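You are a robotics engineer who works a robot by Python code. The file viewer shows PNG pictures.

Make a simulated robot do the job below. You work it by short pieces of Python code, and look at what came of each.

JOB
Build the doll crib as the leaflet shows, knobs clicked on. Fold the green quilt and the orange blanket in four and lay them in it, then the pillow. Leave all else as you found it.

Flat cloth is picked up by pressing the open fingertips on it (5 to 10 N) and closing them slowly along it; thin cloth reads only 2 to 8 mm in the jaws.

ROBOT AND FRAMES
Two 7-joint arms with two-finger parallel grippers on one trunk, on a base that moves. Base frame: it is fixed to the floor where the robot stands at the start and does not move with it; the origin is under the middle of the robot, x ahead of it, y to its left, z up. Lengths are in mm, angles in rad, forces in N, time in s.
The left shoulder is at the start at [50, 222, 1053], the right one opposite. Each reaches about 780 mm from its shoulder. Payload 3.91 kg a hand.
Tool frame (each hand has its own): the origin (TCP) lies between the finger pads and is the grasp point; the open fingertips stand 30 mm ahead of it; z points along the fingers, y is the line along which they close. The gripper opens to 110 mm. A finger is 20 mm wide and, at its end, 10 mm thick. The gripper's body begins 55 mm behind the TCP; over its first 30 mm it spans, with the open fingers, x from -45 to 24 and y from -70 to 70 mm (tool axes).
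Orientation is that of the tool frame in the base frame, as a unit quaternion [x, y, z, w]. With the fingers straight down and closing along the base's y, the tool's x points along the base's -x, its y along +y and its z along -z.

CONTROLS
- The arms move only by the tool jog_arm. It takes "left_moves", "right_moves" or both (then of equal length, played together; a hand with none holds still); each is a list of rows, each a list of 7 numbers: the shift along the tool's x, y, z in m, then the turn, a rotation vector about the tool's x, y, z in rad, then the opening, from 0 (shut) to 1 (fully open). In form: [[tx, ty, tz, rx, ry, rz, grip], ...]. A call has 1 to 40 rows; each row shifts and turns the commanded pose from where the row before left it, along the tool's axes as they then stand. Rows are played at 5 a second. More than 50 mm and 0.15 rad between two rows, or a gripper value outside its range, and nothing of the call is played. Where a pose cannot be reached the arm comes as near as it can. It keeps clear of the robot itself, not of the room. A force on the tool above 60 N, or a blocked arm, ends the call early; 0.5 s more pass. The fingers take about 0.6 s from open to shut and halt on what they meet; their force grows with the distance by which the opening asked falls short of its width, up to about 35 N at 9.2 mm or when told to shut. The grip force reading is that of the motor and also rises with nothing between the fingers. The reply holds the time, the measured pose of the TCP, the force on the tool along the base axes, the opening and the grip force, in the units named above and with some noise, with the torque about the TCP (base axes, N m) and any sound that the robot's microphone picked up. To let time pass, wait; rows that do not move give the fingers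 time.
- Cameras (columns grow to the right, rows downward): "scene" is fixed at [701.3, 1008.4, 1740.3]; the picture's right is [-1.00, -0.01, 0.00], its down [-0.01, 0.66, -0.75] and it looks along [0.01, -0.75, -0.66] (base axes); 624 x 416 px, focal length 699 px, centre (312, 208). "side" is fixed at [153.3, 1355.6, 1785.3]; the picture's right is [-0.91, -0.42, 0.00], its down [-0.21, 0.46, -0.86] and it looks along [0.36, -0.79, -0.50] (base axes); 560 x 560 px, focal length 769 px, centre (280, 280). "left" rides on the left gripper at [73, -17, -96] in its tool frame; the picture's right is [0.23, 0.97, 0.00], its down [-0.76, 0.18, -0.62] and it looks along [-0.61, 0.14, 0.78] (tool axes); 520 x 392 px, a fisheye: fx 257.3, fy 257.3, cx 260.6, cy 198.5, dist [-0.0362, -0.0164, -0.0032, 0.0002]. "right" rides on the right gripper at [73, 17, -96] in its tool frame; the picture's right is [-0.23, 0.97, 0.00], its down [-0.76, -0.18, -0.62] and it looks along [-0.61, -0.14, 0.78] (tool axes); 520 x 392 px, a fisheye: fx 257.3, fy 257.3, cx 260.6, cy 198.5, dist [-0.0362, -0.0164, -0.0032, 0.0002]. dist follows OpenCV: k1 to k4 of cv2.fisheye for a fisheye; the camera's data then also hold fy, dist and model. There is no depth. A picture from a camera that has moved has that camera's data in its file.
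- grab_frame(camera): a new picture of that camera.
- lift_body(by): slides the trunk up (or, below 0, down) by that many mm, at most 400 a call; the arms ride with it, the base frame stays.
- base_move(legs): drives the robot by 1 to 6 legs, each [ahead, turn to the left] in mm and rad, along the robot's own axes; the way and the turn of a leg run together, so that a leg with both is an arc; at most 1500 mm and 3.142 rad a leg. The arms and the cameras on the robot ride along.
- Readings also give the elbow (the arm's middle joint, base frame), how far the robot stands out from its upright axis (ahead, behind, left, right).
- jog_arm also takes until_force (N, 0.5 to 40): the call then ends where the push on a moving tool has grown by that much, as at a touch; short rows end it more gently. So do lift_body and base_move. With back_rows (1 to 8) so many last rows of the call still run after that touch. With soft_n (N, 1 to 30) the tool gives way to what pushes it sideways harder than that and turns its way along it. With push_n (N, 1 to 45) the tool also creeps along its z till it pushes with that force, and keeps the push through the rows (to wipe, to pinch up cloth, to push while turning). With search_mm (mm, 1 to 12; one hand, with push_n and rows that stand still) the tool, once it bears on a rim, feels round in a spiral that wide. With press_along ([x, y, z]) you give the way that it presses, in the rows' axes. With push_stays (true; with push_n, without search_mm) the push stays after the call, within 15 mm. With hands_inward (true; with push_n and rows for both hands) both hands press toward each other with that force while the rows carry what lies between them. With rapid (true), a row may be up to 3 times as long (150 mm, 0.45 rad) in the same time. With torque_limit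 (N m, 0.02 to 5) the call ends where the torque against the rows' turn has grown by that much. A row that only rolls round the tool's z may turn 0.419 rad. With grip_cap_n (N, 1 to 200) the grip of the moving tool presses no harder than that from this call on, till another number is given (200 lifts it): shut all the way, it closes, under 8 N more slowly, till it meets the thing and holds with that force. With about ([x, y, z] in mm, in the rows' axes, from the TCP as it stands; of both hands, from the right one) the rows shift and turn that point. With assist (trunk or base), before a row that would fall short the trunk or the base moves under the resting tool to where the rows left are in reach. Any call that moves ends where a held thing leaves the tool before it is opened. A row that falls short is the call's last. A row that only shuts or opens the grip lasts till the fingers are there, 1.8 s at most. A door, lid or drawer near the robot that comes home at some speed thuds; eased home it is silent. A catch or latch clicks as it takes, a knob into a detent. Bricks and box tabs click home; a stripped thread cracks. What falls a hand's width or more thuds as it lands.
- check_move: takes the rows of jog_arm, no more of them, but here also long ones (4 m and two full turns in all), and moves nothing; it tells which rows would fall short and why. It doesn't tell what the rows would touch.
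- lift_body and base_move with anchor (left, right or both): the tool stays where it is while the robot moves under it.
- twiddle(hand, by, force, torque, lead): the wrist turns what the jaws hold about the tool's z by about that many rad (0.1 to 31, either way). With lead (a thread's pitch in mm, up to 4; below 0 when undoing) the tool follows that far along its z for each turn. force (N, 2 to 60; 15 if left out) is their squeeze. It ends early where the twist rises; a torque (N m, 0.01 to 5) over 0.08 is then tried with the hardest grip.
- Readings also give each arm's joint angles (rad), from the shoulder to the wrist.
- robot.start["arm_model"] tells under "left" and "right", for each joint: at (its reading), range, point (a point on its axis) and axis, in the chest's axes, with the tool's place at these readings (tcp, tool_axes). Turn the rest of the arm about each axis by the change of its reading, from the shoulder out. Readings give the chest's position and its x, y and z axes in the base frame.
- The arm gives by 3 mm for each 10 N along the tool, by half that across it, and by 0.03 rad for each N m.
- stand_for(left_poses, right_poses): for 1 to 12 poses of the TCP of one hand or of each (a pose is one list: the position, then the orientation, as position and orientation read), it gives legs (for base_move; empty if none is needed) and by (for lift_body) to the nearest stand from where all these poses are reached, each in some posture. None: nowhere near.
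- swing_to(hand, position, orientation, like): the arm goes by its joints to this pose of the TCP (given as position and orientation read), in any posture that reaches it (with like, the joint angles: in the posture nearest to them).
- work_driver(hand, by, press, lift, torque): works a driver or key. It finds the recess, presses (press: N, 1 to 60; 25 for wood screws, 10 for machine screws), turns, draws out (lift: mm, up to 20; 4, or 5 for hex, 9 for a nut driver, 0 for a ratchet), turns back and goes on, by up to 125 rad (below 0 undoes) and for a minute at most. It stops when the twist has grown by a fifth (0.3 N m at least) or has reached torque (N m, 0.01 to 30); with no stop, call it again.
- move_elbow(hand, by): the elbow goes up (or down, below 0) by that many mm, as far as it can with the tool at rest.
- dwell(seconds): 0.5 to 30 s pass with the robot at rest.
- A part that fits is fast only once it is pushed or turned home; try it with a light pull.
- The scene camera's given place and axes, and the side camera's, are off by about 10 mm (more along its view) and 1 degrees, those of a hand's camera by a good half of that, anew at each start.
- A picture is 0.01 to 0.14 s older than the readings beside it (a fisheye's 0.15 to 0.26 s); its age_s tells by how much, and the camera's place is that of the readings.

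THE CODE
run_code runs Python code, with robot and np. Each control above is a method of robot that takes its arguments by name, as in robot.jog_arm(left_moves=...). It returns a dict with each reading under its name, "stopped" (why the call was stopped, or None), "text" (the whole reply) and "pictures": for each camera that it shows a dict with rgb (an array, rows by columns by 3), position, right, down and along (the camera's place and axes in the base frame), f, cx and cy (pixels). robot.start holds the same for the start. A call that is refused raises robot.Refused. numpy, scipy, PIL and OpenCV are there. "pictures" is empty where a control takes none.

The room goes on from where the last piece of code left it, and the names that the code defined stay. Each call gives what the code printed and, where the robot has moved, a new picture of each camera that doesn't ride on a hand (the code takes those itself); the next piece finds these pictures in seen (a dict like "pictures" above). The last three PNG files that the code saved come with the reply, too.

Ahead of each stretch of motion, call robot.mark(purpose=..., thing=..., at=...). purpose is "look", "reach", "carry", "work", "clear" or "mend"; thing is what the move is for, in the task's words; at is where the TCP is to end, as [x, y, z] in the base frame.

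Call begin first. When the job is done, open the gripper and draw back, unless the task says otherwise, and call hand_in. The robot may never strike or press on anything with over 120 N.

Request:
begin()

```text
The code runs in /workdir/runs/start0.
clock: 0.0
left_position: [380.1, 136.2, 1027.7]
left_orientation: [-0.001, 1.0, -0.001, -0.001]
left_wrist_force: [0.0, 0.0, 0.0]
left_moment: [0.0, 0.0, 0.0]
left_finger_gap: 109.9
left_finger_force: 0.2
left_joint angles: [2.072, 0.688, -1.618, 1.874, 2.025, -1.712, 1.213]
left_elbow: [262.9, 396.0, 1168.0]
right_position: [377.4, -244.8, 1025.6]
right_orientation: [-0.001, 1.0, 0.0, 0.0]
right_wrist_force: [0.0, 0.0, 0.0]
right_moment: [0.0, 0.0, 0.0]
right_finger_gap: 109.9
right_finger_force: 0.1
right_joint angles: [-0.379, 2.395, 0.606, 1.93, -0.838, 1.382, -2.447]
right_elbow: [149.0, -416.0, 1256.0]
trunk travel left (down, up): [-295.0, 188.0]
robot x, y, heading: [2.2, 2.2, -0.002]
stands out: [420.0, 290.0, 460.0, 490.0]
chest position: [0.0, 0.0, 1052.6]
chest axes: [[1.0, 0.0, 0.0], [0.0, 1.0, 0.0], [0.0, 0.0, 1.0]]
at 0 s; pictures: scene, side
```

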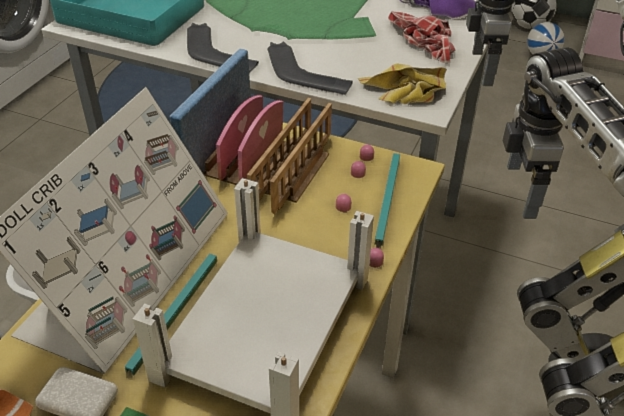

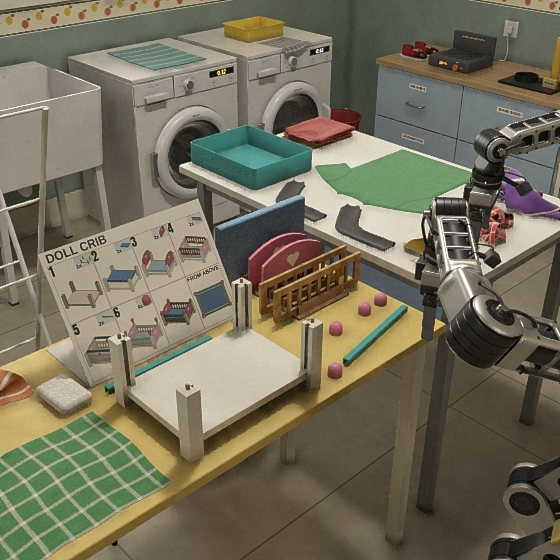

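```python
from PIL import Image
import cv2, json
print(robot.start.keys())
for k,v in robot.start.items():
    if k!='pictures' and k!='text': print(k, v)
def save(p,name,scale=2,box=None):
    im=Image.fromarray(p['rgb'] if isinstance(p,dict) else p)
    if box: im=im.crop(box)
    im=im.resize((int(im.width*scale),int(im.height*scale)),Image.LANCZOS)
    im.save(name)
r=robot.grab_frame(camera='left')
print(r.keys())
print({k:(v if k!='rgb' else v.shape) for k,v in r['pictures']['left'].items()})
save(r['pictures']['left'],'l.png')
r=robot.grab_frame(camera='right')
save(r['pictures']['right'],'r.png')
save(robot.start['pictures']['scene'],'s.png',2.5)
```

```text
dict_keys(['stopped', 'text', 'clock', 'left_position', 'left_orientation', 'left_wrist_force', 'left_moment', 'left_finger_gap', 'left_finger_force', 'left_joint angles', 'left_elbow', 'right_position', 'right_orientation', 'right_wrist_force', 'right_moment', 'right_finger_gap', 'right_finger_force', 'right_joint angles', 'right_elbow', 'trunk travel left (down, up)', 'robot x, y, heading', 'stands out', 'chest position', 'chest axes', 'pictures', 'arm_model'])
stopped None
clock 0.0
left_position [380.1, 136.2, 1027.7]
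left_orientation [-0.001, 1.0, -0.001, -0.001]
left_wrist_force [0.0, 0.0, 0.0]
left_moment [0.0, 0.0, 0.0]
left_finger_gap 109.9
left_finger_force 0.2
left_joint angles [2.072, 0.688, -1.618, 1.874, 2.025, -1.712, 1.213]
left_elbow [262.9, 396.0, 1168.0]
right_position [377.4, -244.8, 1025.6]
right_orientation [-0.001, 1.0, 0.0, 0.0]
right_wrist_force [0.0, 0.0, 0.0]
right_moment [0.0, 0.0, 0.0]
right_finger_gap 109.9
right_finger_force 0.1
right_joint angles [-0.379, 2.395, 0.606, 1.93, -0.838, 1.382, -2.447]
right_elbow [149.0, -416.0, 1256.0]
trunk travel left (down, up) [-295.0, 188.0]
robot x, y, heading [2.2, 2.2, -0.002]
stands out [420.0, 290.0, 460.0, 490.0]
chest position [0.0, 0.0, 1052.6]
chest axes [[1.0, 0.0, 0.0], [0.0, 1.0, 0.0], [0.0, 0.0, 1.0]]
arm_model {'left': {'at': [2.07223, 0.68783, -1.61705, 1.87413, 2.02511, -1.71164, 1.21231], 'range': [[-1.15192, 2.96706], [-0.40143, 2.56563], [-2.56563, 2.56563], [0.03491, 2.51327], [-2.86234, 2.86234], [-2.00713, 2.00713], [-3.00197, 3.00197]], 'point': [[50.0, 157.8, 0.0], [50.0, 222.2, 0.0], [110.5, 278.9, 33.2], [263.2, 395.7, 115.8], [311.8, 317.9, 137.5], [380.3, 136.5, 165.1], [380.2, 136.4, 110.1]], 'axis': [[0.0, -1.0, 0.0], [-0.4806, 0.0, 0.8769], [-0.6776, -0.6348, -0.3714], [0.4543, 0.0358, -0.8901], [-0.3495, 0.9262, -0.1412], [-0.9357, -0.3529, 0.0013], [0.0009, 0.0012, 1.0]], 'slides': [False, False, False, False, False, False, False], 'tcp': [380.1, 136.2, -24.9], 'tool_axes': [[-1.0, -0.0021, 0.0009], [-0.0021, 1.0, -0.0012], [-0.0009, -0.0012, -1.0]]}, 'right': {'at': [-0.37909, 2.39389, 0.60563, 1.92999, -0.83828, 1.38265, -2.44643], 'range': [[-1.15192, 2.96706], [-0.40143, 2.56563], [-2.56563, 2.56563], [0.03491, 2.51327], [-2.86234, 2.86234], [-2.00713, 2.00713], [-3.00197, 3.00197]], 'point':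 [[50.0, -157.8, 0.0], [50.0, -222.2, 0.0], [74.2, -282.9, 60.8], [148.9, -416.2, 203.8], [229.8, -368.0, 199.7], [377.4, -244.7, 163.0], [377.4, -244.7, 108.0]], 'axis': [[0.0, -1.0, 0.0], [-0.929, 0.0, 0.37], [0.2713, -0.68, 0.6812], [-0.322, 0.6028, 0.73], [0.7538, 0.6298, -0.1876], [-0.6412, 0.7673, -0.0005], [0.0, -0.0007, -1.0]], 'slides': [False, False, False, False, False, False, False], 'tcp': [377.4, -244.8, -27.0], 'tool_axes': [[-1.0, -0.0009, 0.0], [-0.0009, 1.0, -0.0007], [0.0, -0.0007, -1.0]]}}
dict_keys(['stopped', 'text', 'taken', 'pictures'])
{'position': array([ 307.4,  120. , 1123.3]), 'right': array([-0.2294,  0.9734, -0.001 ]), 'down': array([0.761 , 0.18  , 0.6234]), 'along': array([ 0.6069,  0.1423, -0.782 ]), 'f': 257.3, 'cx': 260.6, 'cy': 198.5, 'fy': 257.3, 'dist': array([-0.0362, -0.0164, -0.0032,  0.0002]), 'model': 'fisheye', 'age_s': 0.2, 'rgb': (392, 520, 3)}
at 0 s; pictures: l.png, r.png, s.png
```

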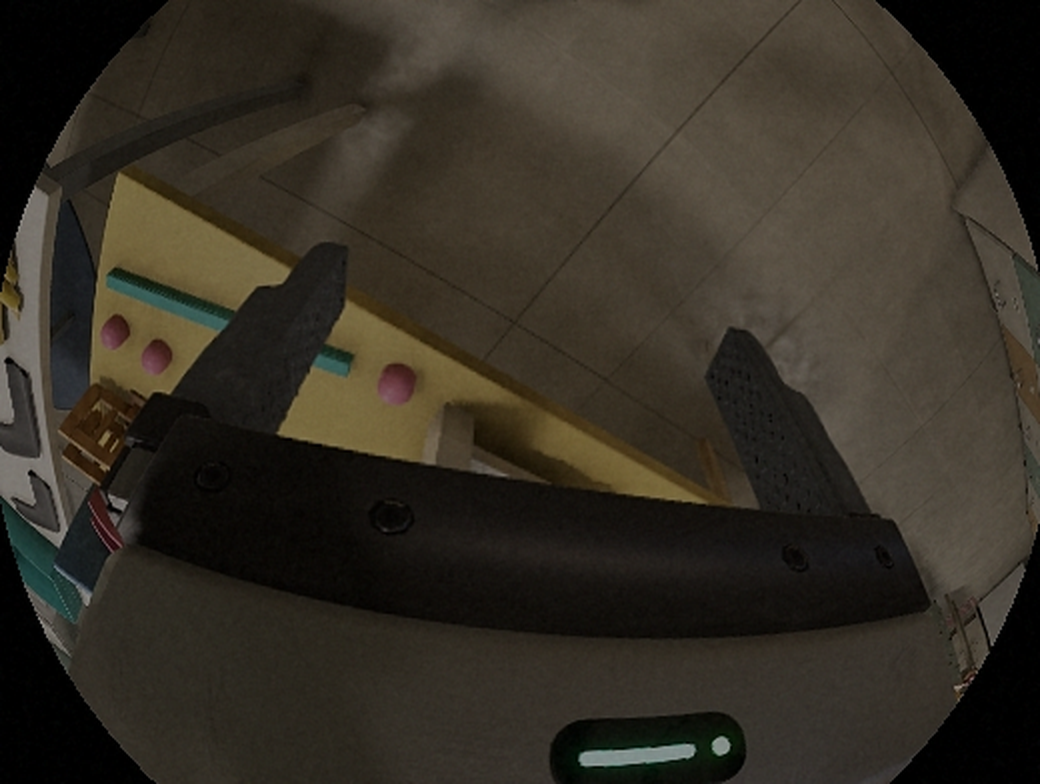

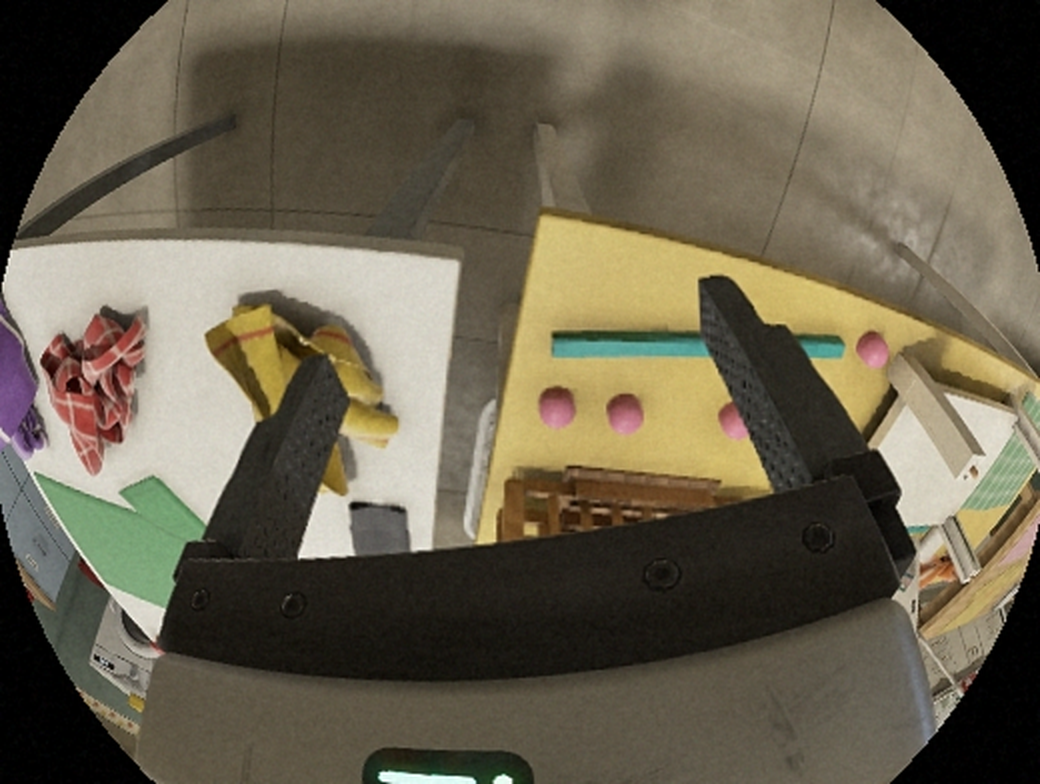

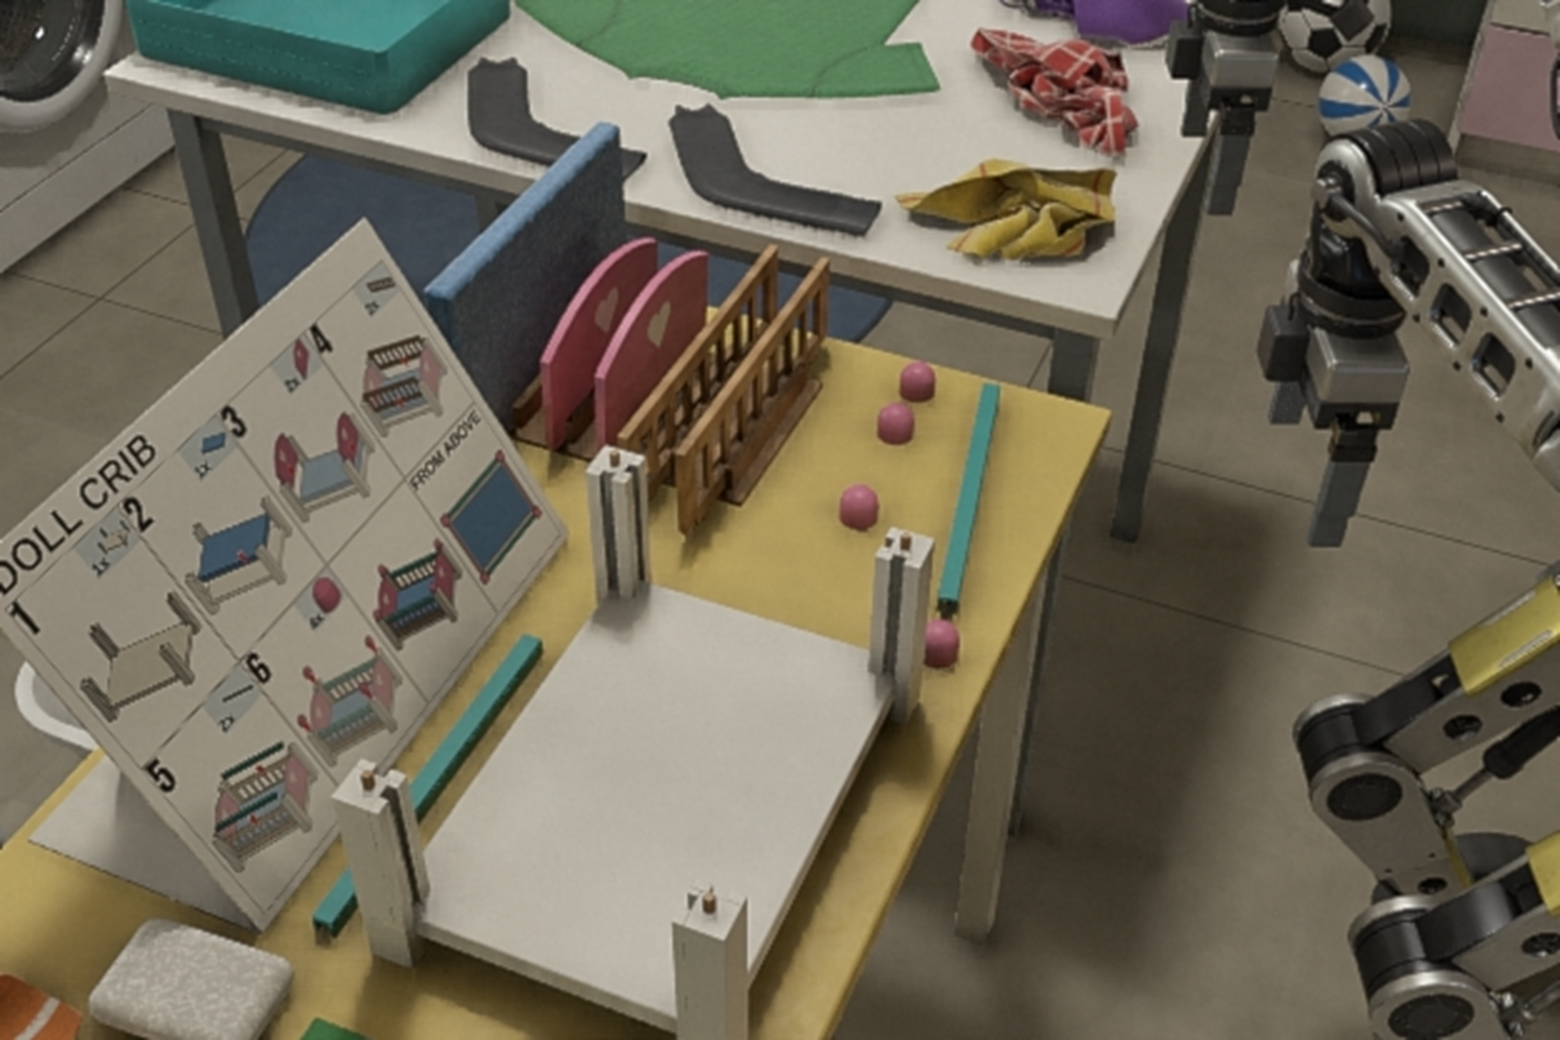

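```python
def grab(cam,n=1):
    ps=[robot.grab_frame(camera=cam)['pictures'][cam] for i in range(n)]
    p=dict(ps[-1]); p['rgb']=np.clip(np.mean([q['rgb'].astype(float) for q in ps],0)+.5,0,255).astype(np.uint8)
    return p
S0=grab('scene',8); D0=grab('side',8)
print({k:v for k,v in S0.items() if k!='rgb'});print({k:v for k,v in D0.items() if k!='rgb'})
save(S0,'s.png',5,(0,80,240,380))
save(D0,'d.png',6,(30,190,250,400))
save(D0,'d2.png',3.5,(0,180,450,560))
```

```text
{'position': array([ 701.3, 1008.4, 1740.3]), 'right': array([-0.9999, -0.0113,  0.    ]), 'down': array([-0.0075,  0.6606, -0.7507]), 'along': array([ 0.0085, -0.7506, -0.6607]), 'f': 699.4, 'cx': 312.0, 'cy': 208.0, 'age_s': 0.042}
{'position': array([ 153.3, 1355.6, 1785.3]), 'right': array([-0.9082, -0.4185,  0.    ]), 'down': array([-0.2103,  0.4565, -0.8645]), 'along': array([ 0.3618, -0.7852, -0.5026]), 'f': 769.3, 'cx': 280.0, 'cy': 280.0, 'age_s': 0.054}
at 0 s; pictures: s.png, d.png, d2.png
```

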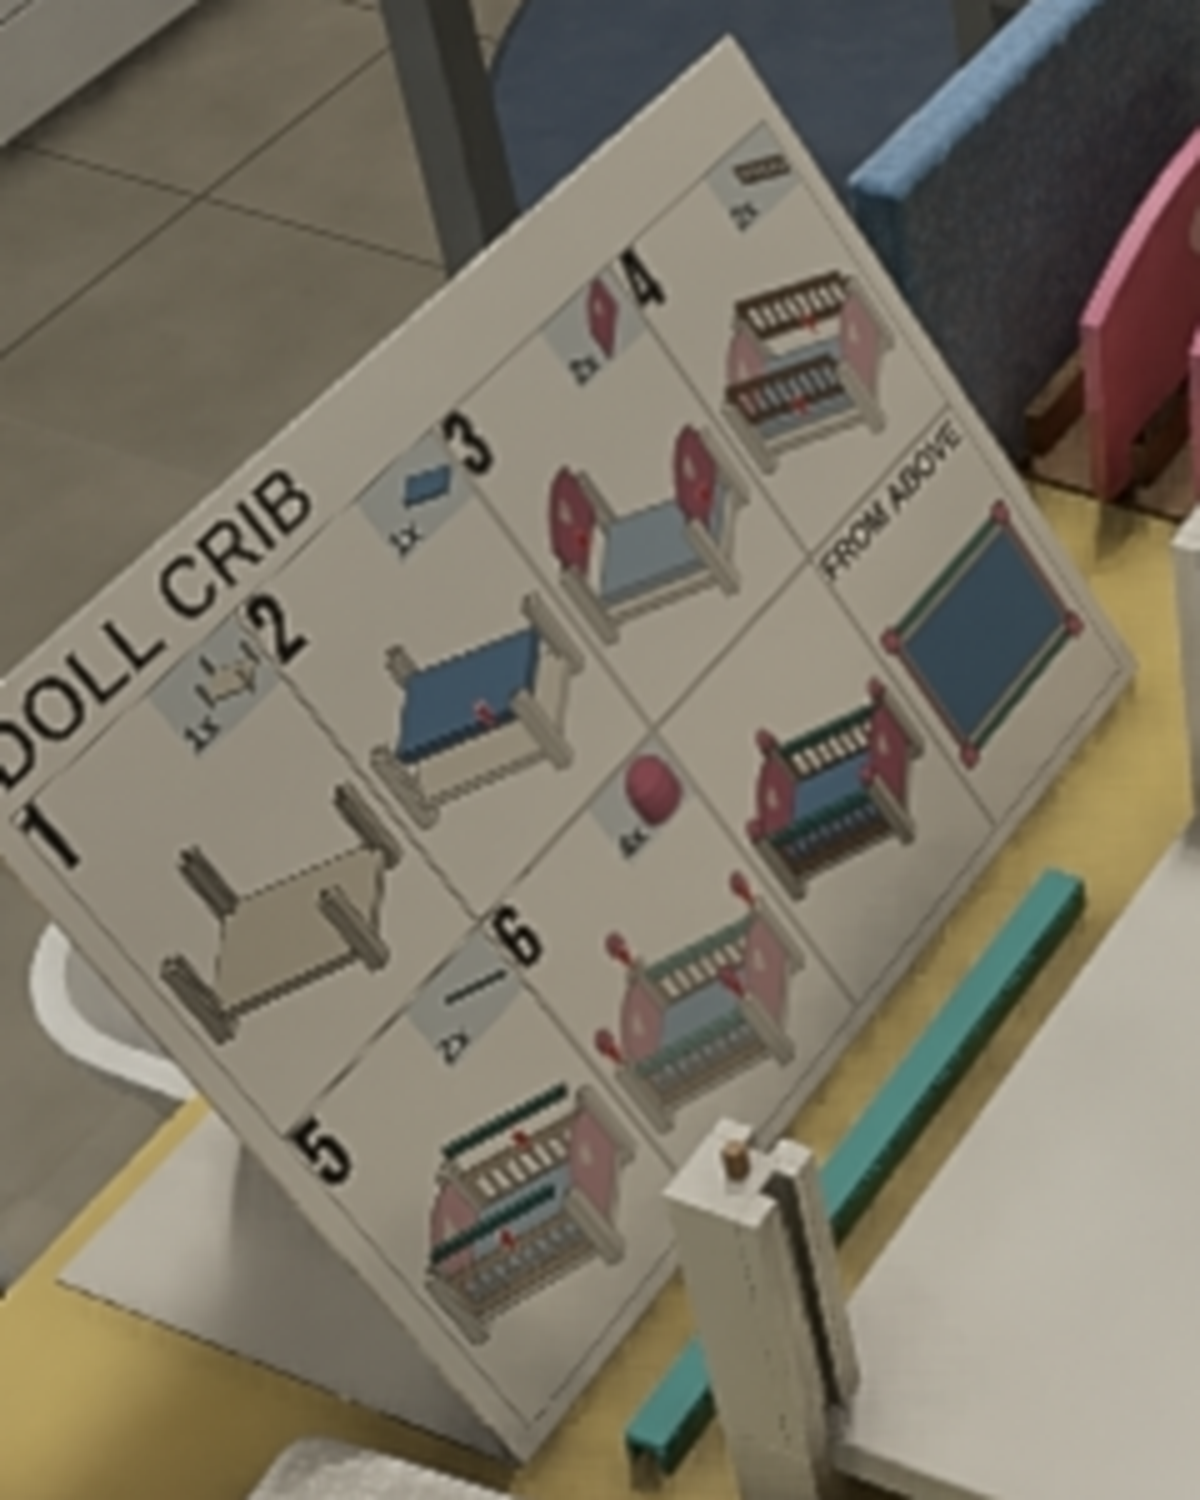

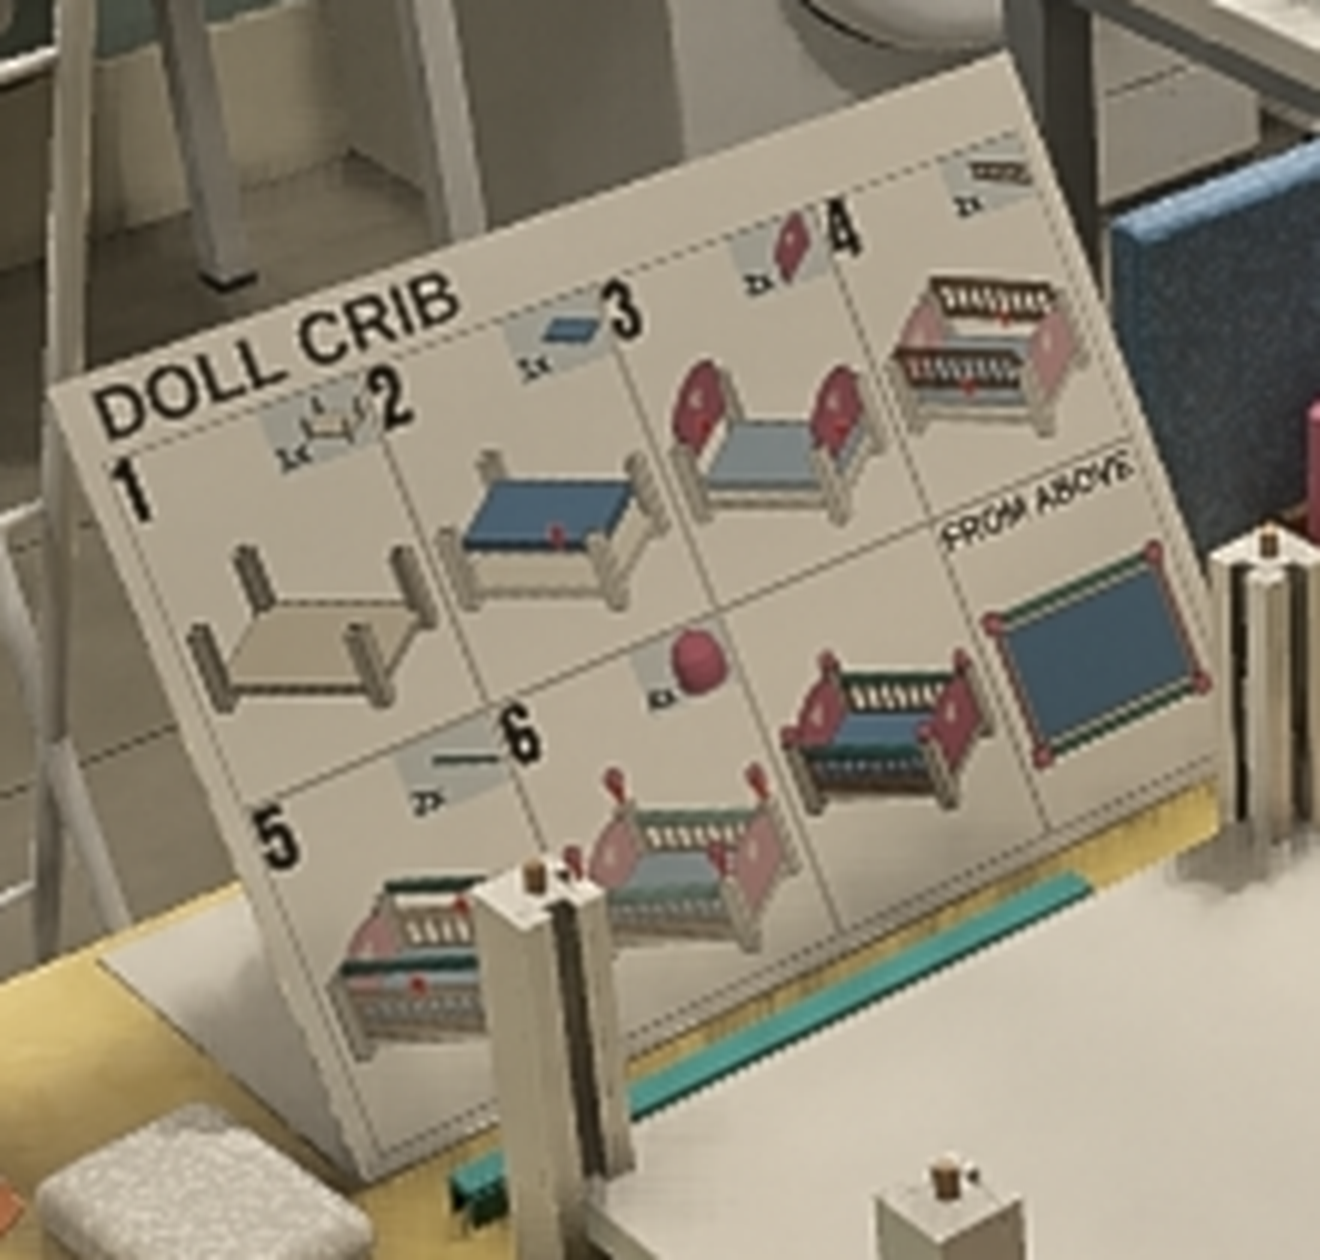

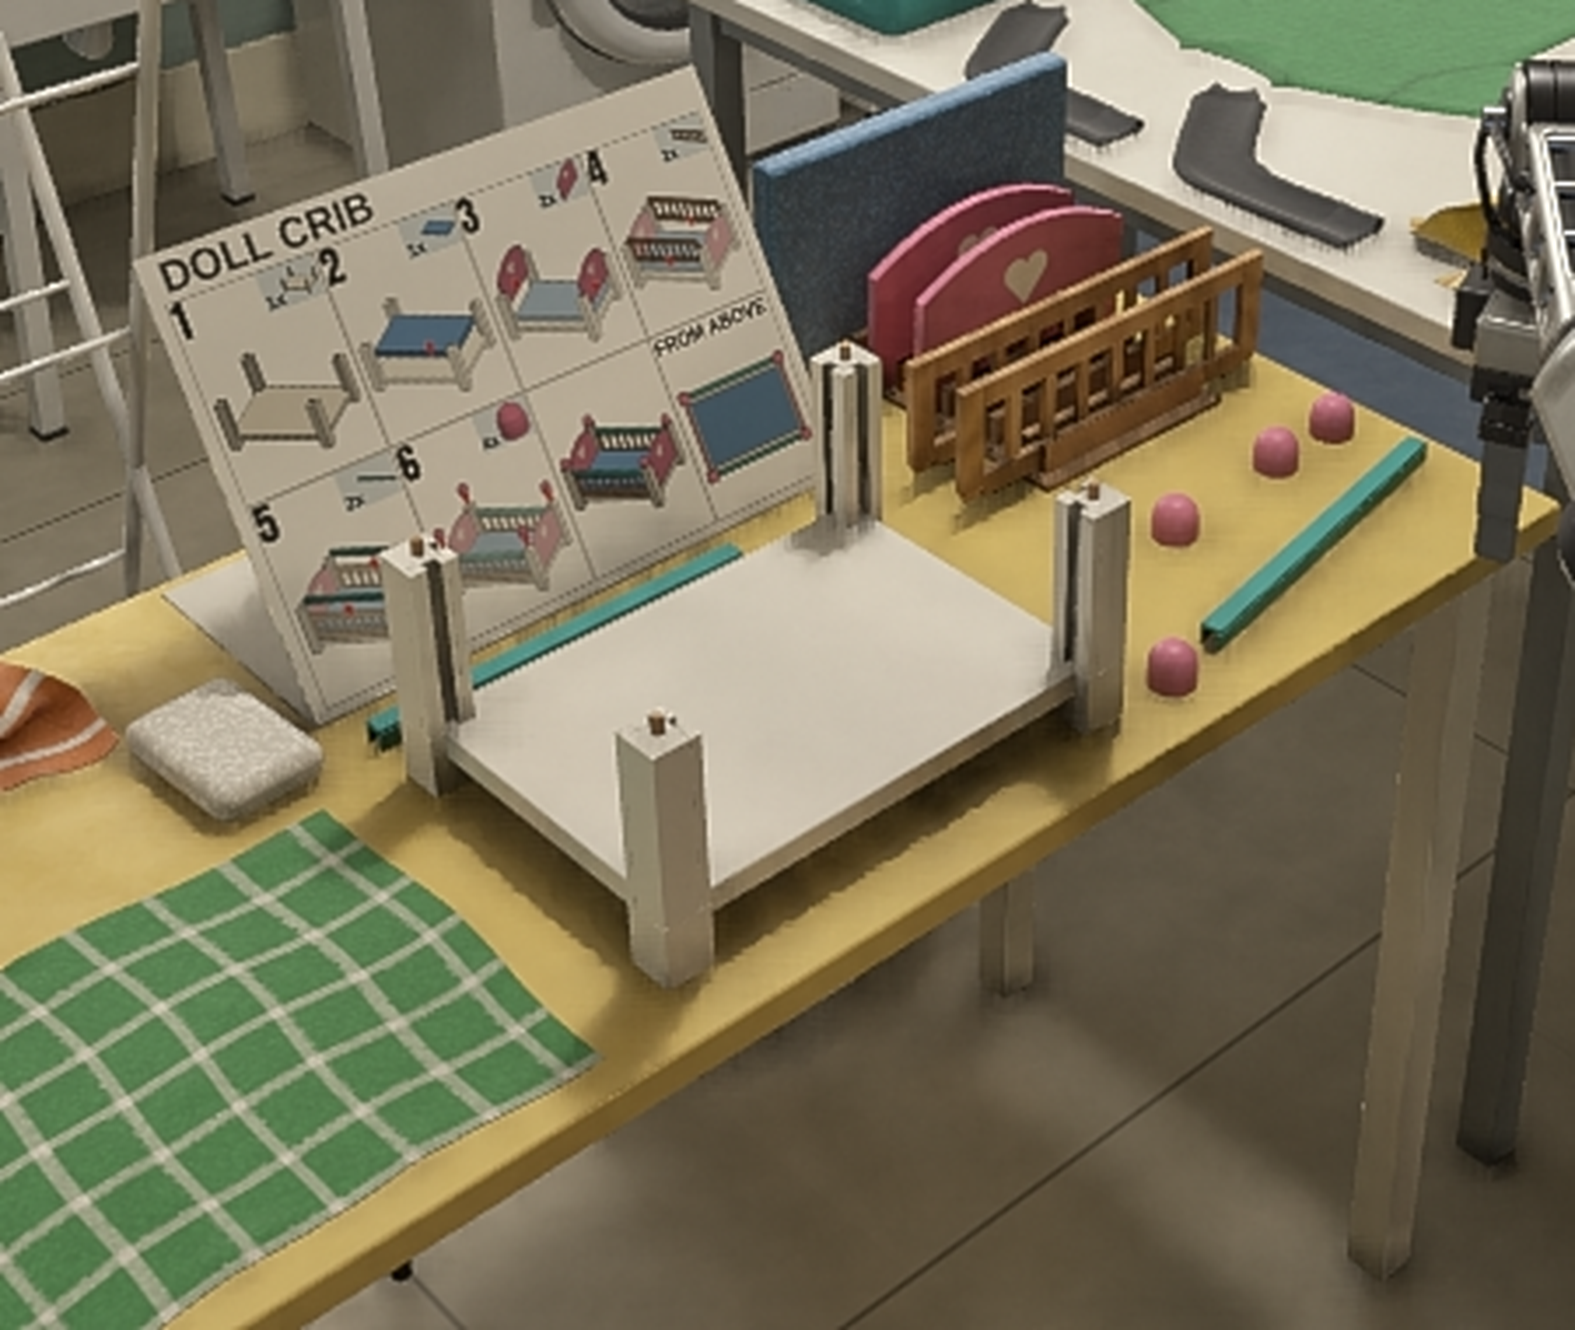

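```python
src=np.float32([[0-8,80+135],[145.5,87],[227.5,213],[105,372.5]])
src=np.float32([[30+48/6,190+385/6],[30+1007/6,190+48/6],[30+1265/6,190+770/6],[30+368/6,190+1182/6]])
dst=np.float32([[0,0],[1500,0],[1500,1060],[0,1060]])
H=cv2.getPerspectiveTransform(src,dst)
Image.fromarray(cv2.warpPerspective(D0['rgb'],H,(1500,1060),flags=cv2.INTER_LANCZOS4)).save('a.png')
def grid(p,name,box,scale=6,step=10,pts=None,gain=1.0):
    from PIL import ImageDraw
    a=p['rgb'] if isinstance(p,dict) else p
    if gain!=1: a=np.clip(255*(a/255.)**(1/gain),0,255).astype(np.uint8)
    im=Image.fromarray(a).crop(box); im=im.resize((int(im.width*scale),int(im.height*scale)),Image.BICUBIC)
    d=ImageDraw.Draw(im)
    # pixel coordinate u is the centre of pixel u -> (u-box0+0.5)*scale
    if step:
      for u in range((box[0]//step+1)*step,box[2],step):
        x=(u-box[0]+.5)*scale; d.line([(x,0),(x,8)],fill=(255,255,0)); d.text((x+2,8),str(u),fill=(255,255,0))
      for v in range((box[1]//step+1)*step,box[3],step):
        y=(v-box[1]+.5)*scale; d.line([(0,y),(8,y)],fill=(255,255,0)); d.text((10,y-5),str(v),fill=(255,255,0))
    if pts is not None:
        for q in pts:
            x=(q[0]-box[0]+.5)*scale;y=(q[1]-box[1]+.5)*scale
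            d.line([(x-5,y),(x+5,y)],fill=(255,0,0));d.line([(x,y-5),(x,y+5)],fill=(255,0,0))
    im.save(name)
grid(S0,'b.png',(160,40,450,290),5)
grid(D0,'c.png',(200,185,460,400),6)
```

```text
at 0 s; pictures: a.png, b.png, c.png
```

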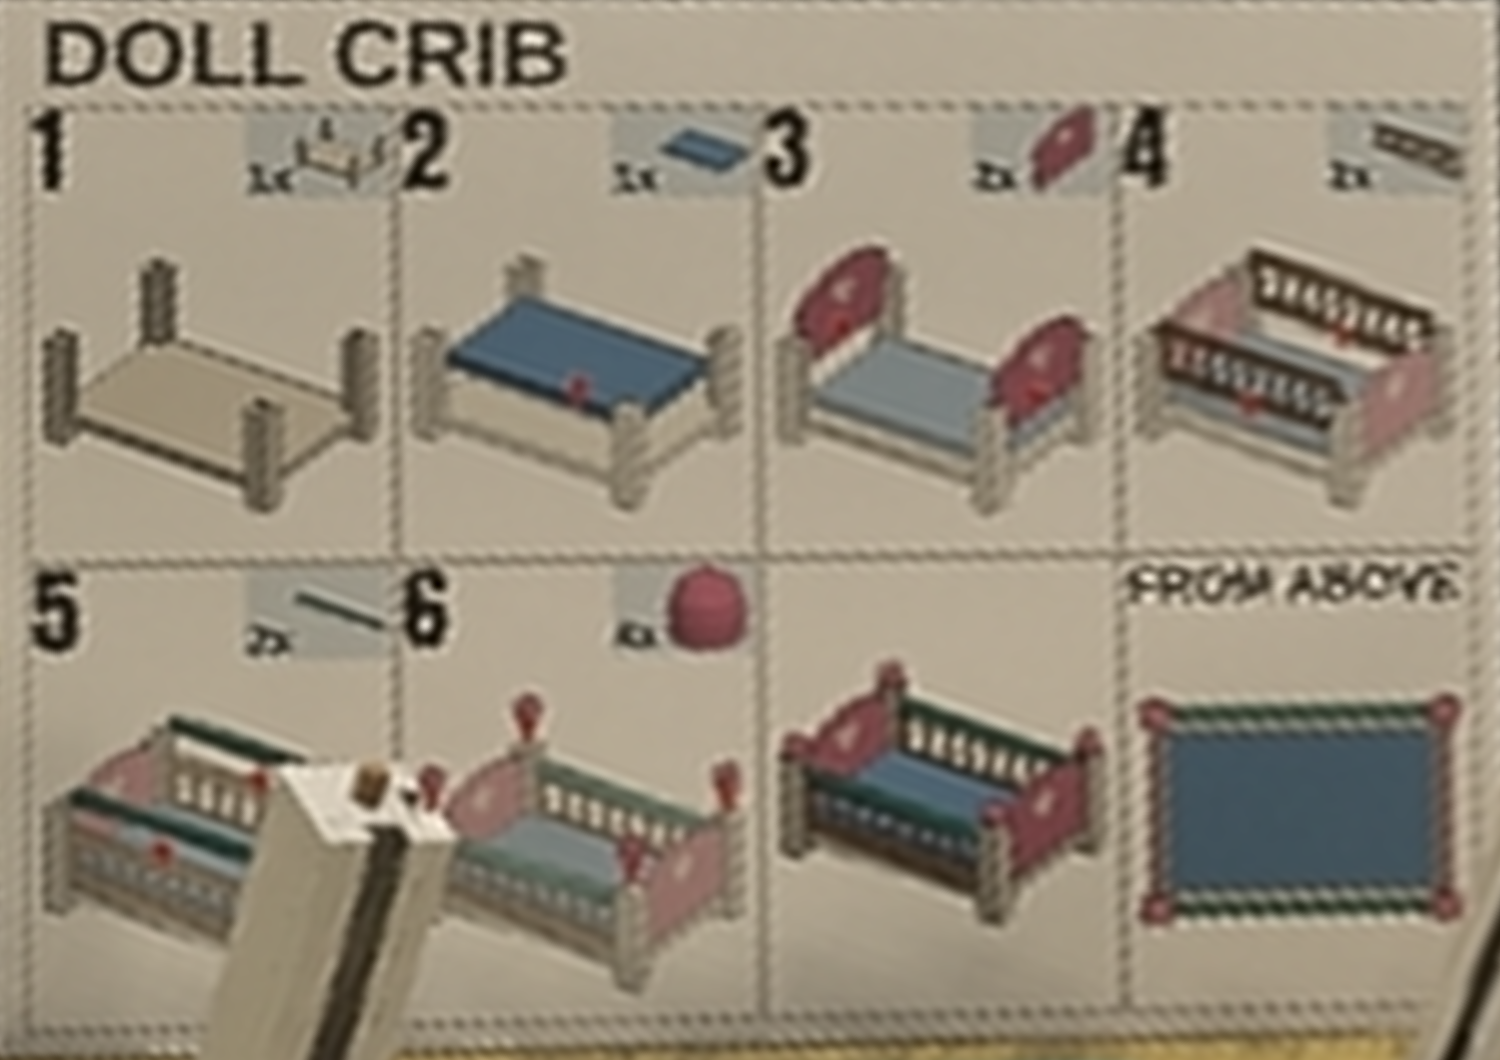

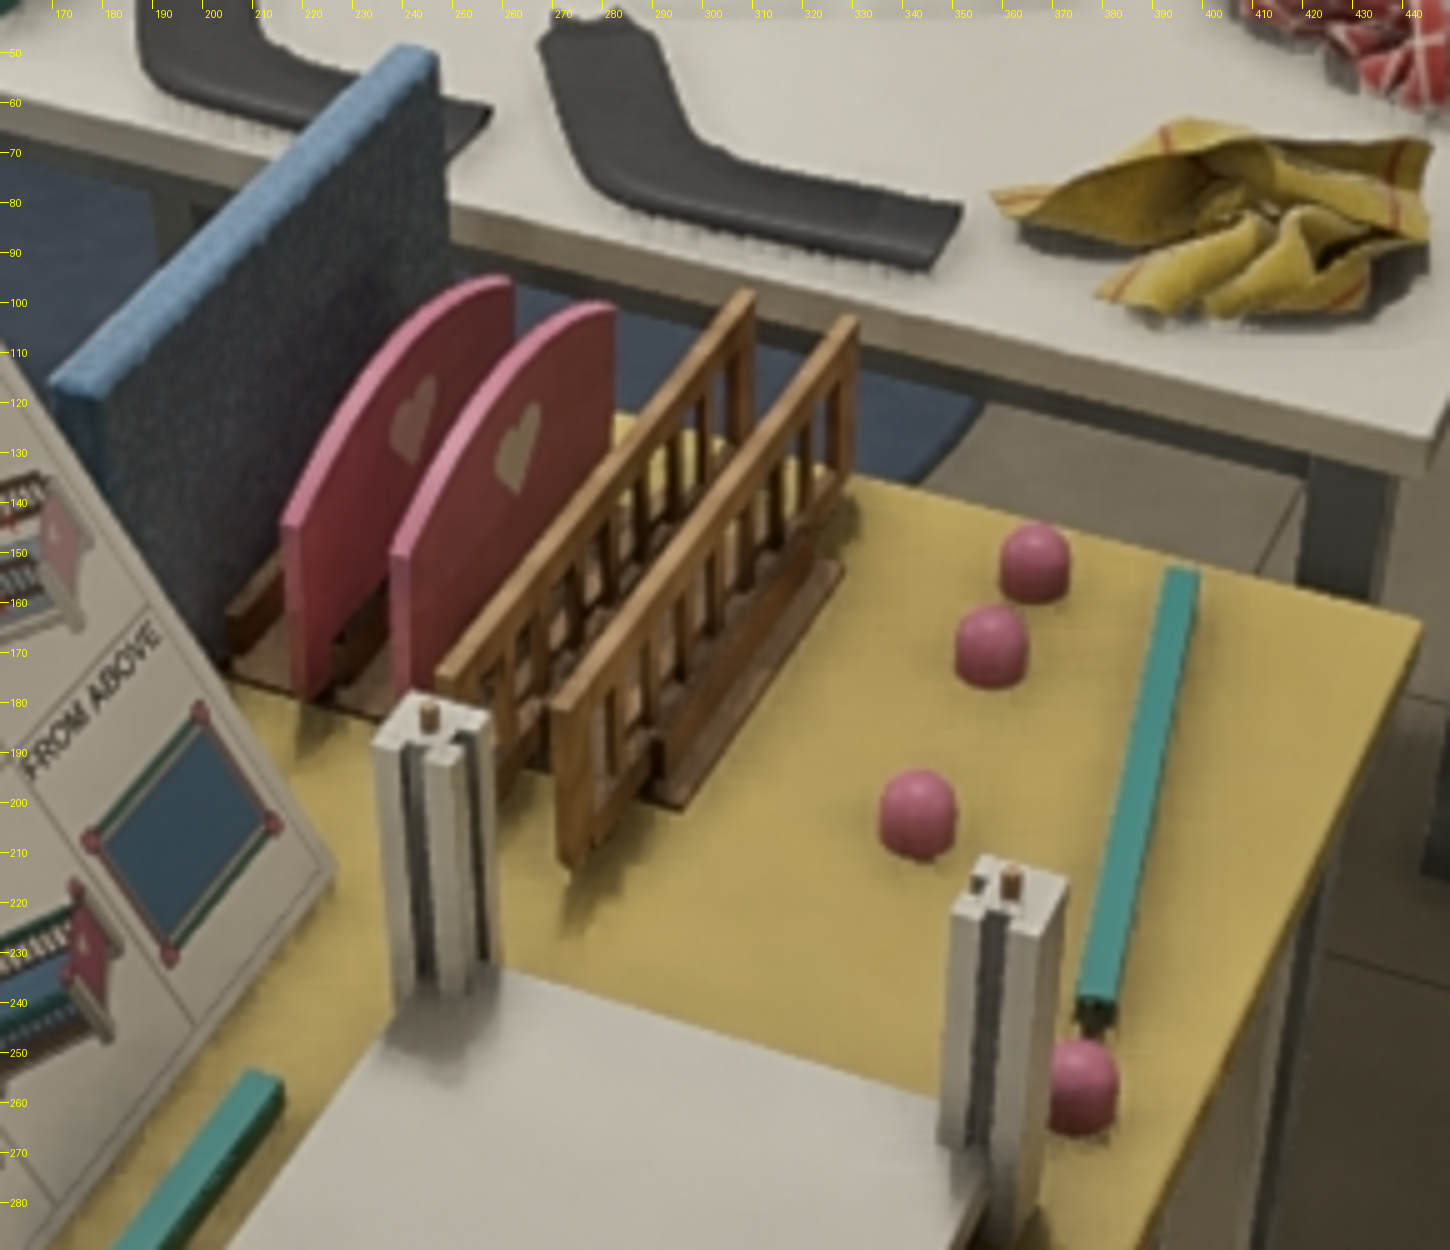

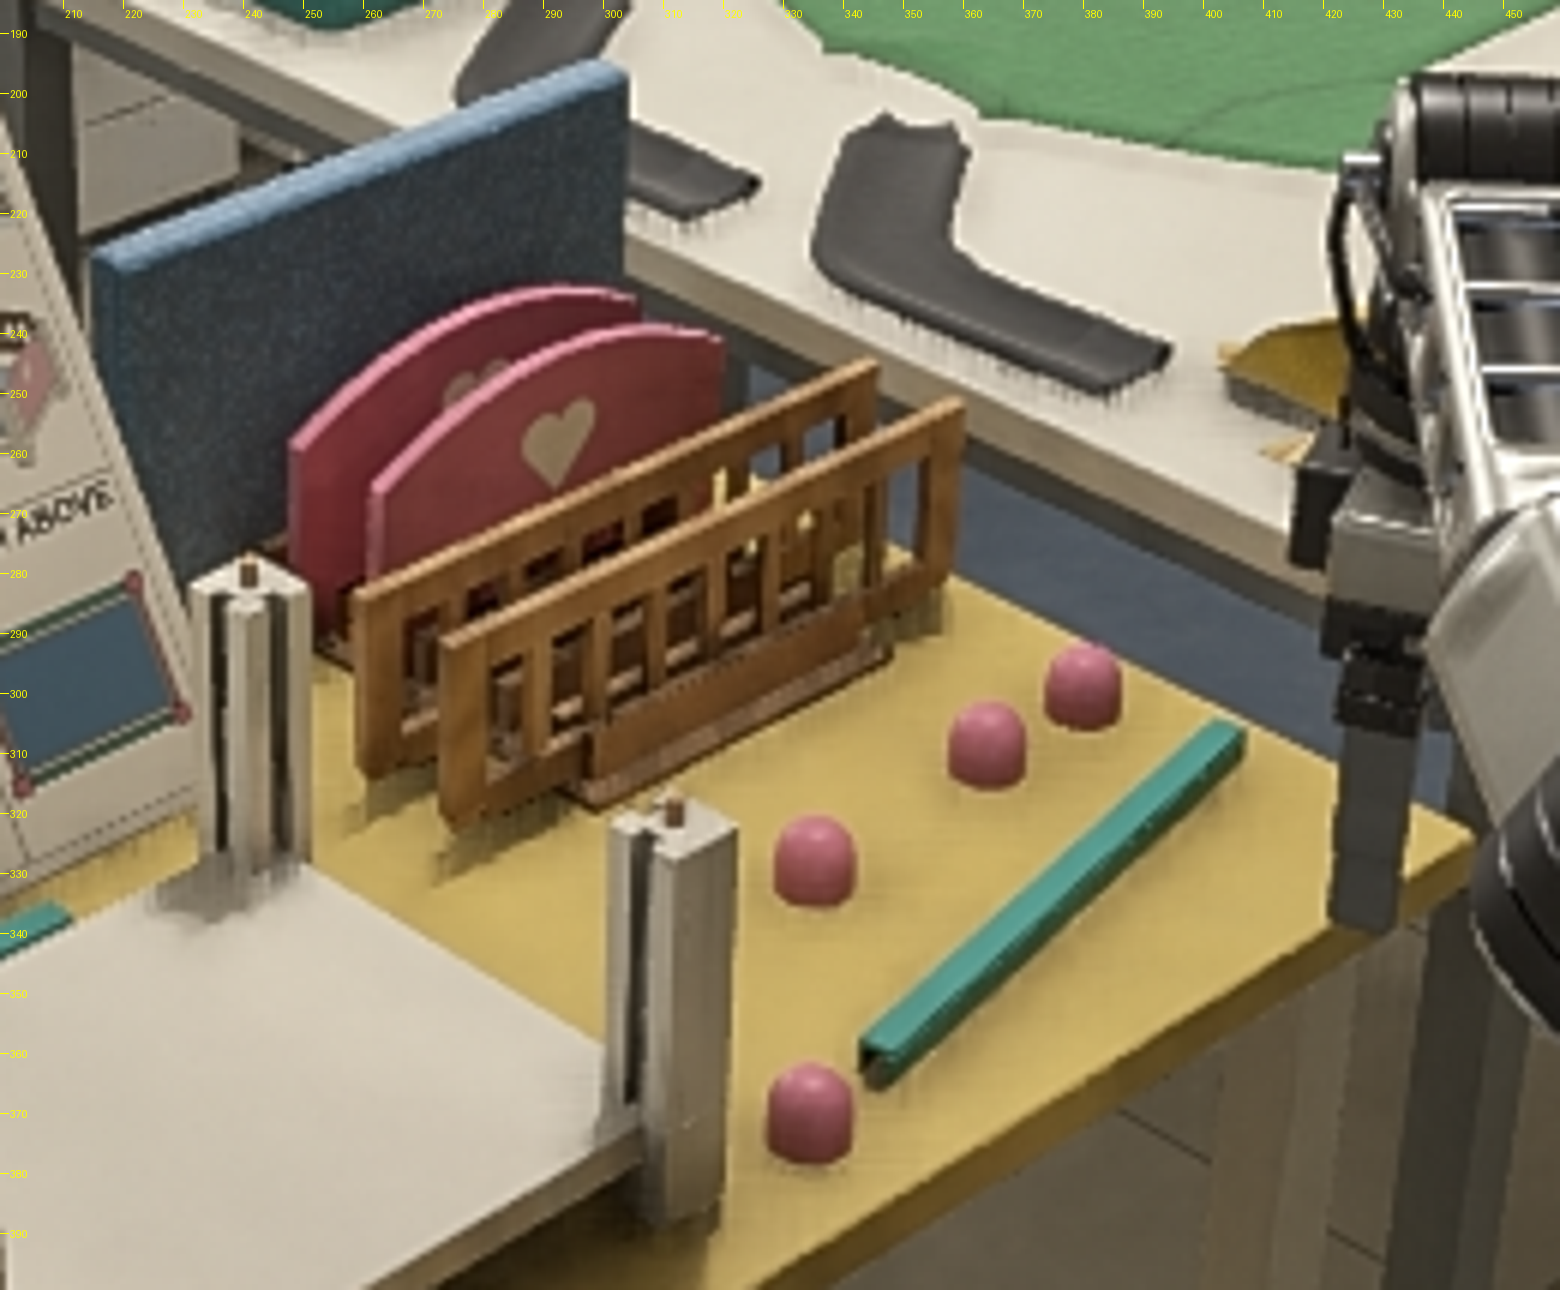

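```python
L0=grab('left',6); R0=grab('right',6)
grid(S0,'a.png',(100,200,400,416),5)
grid(D0,'b.png',(0,310,270,560),5.5)
grid(R0,'c.png',(230,80,520,330),5)
```

```text
at 0 s; pictures: a.png, b.png, c.png
```

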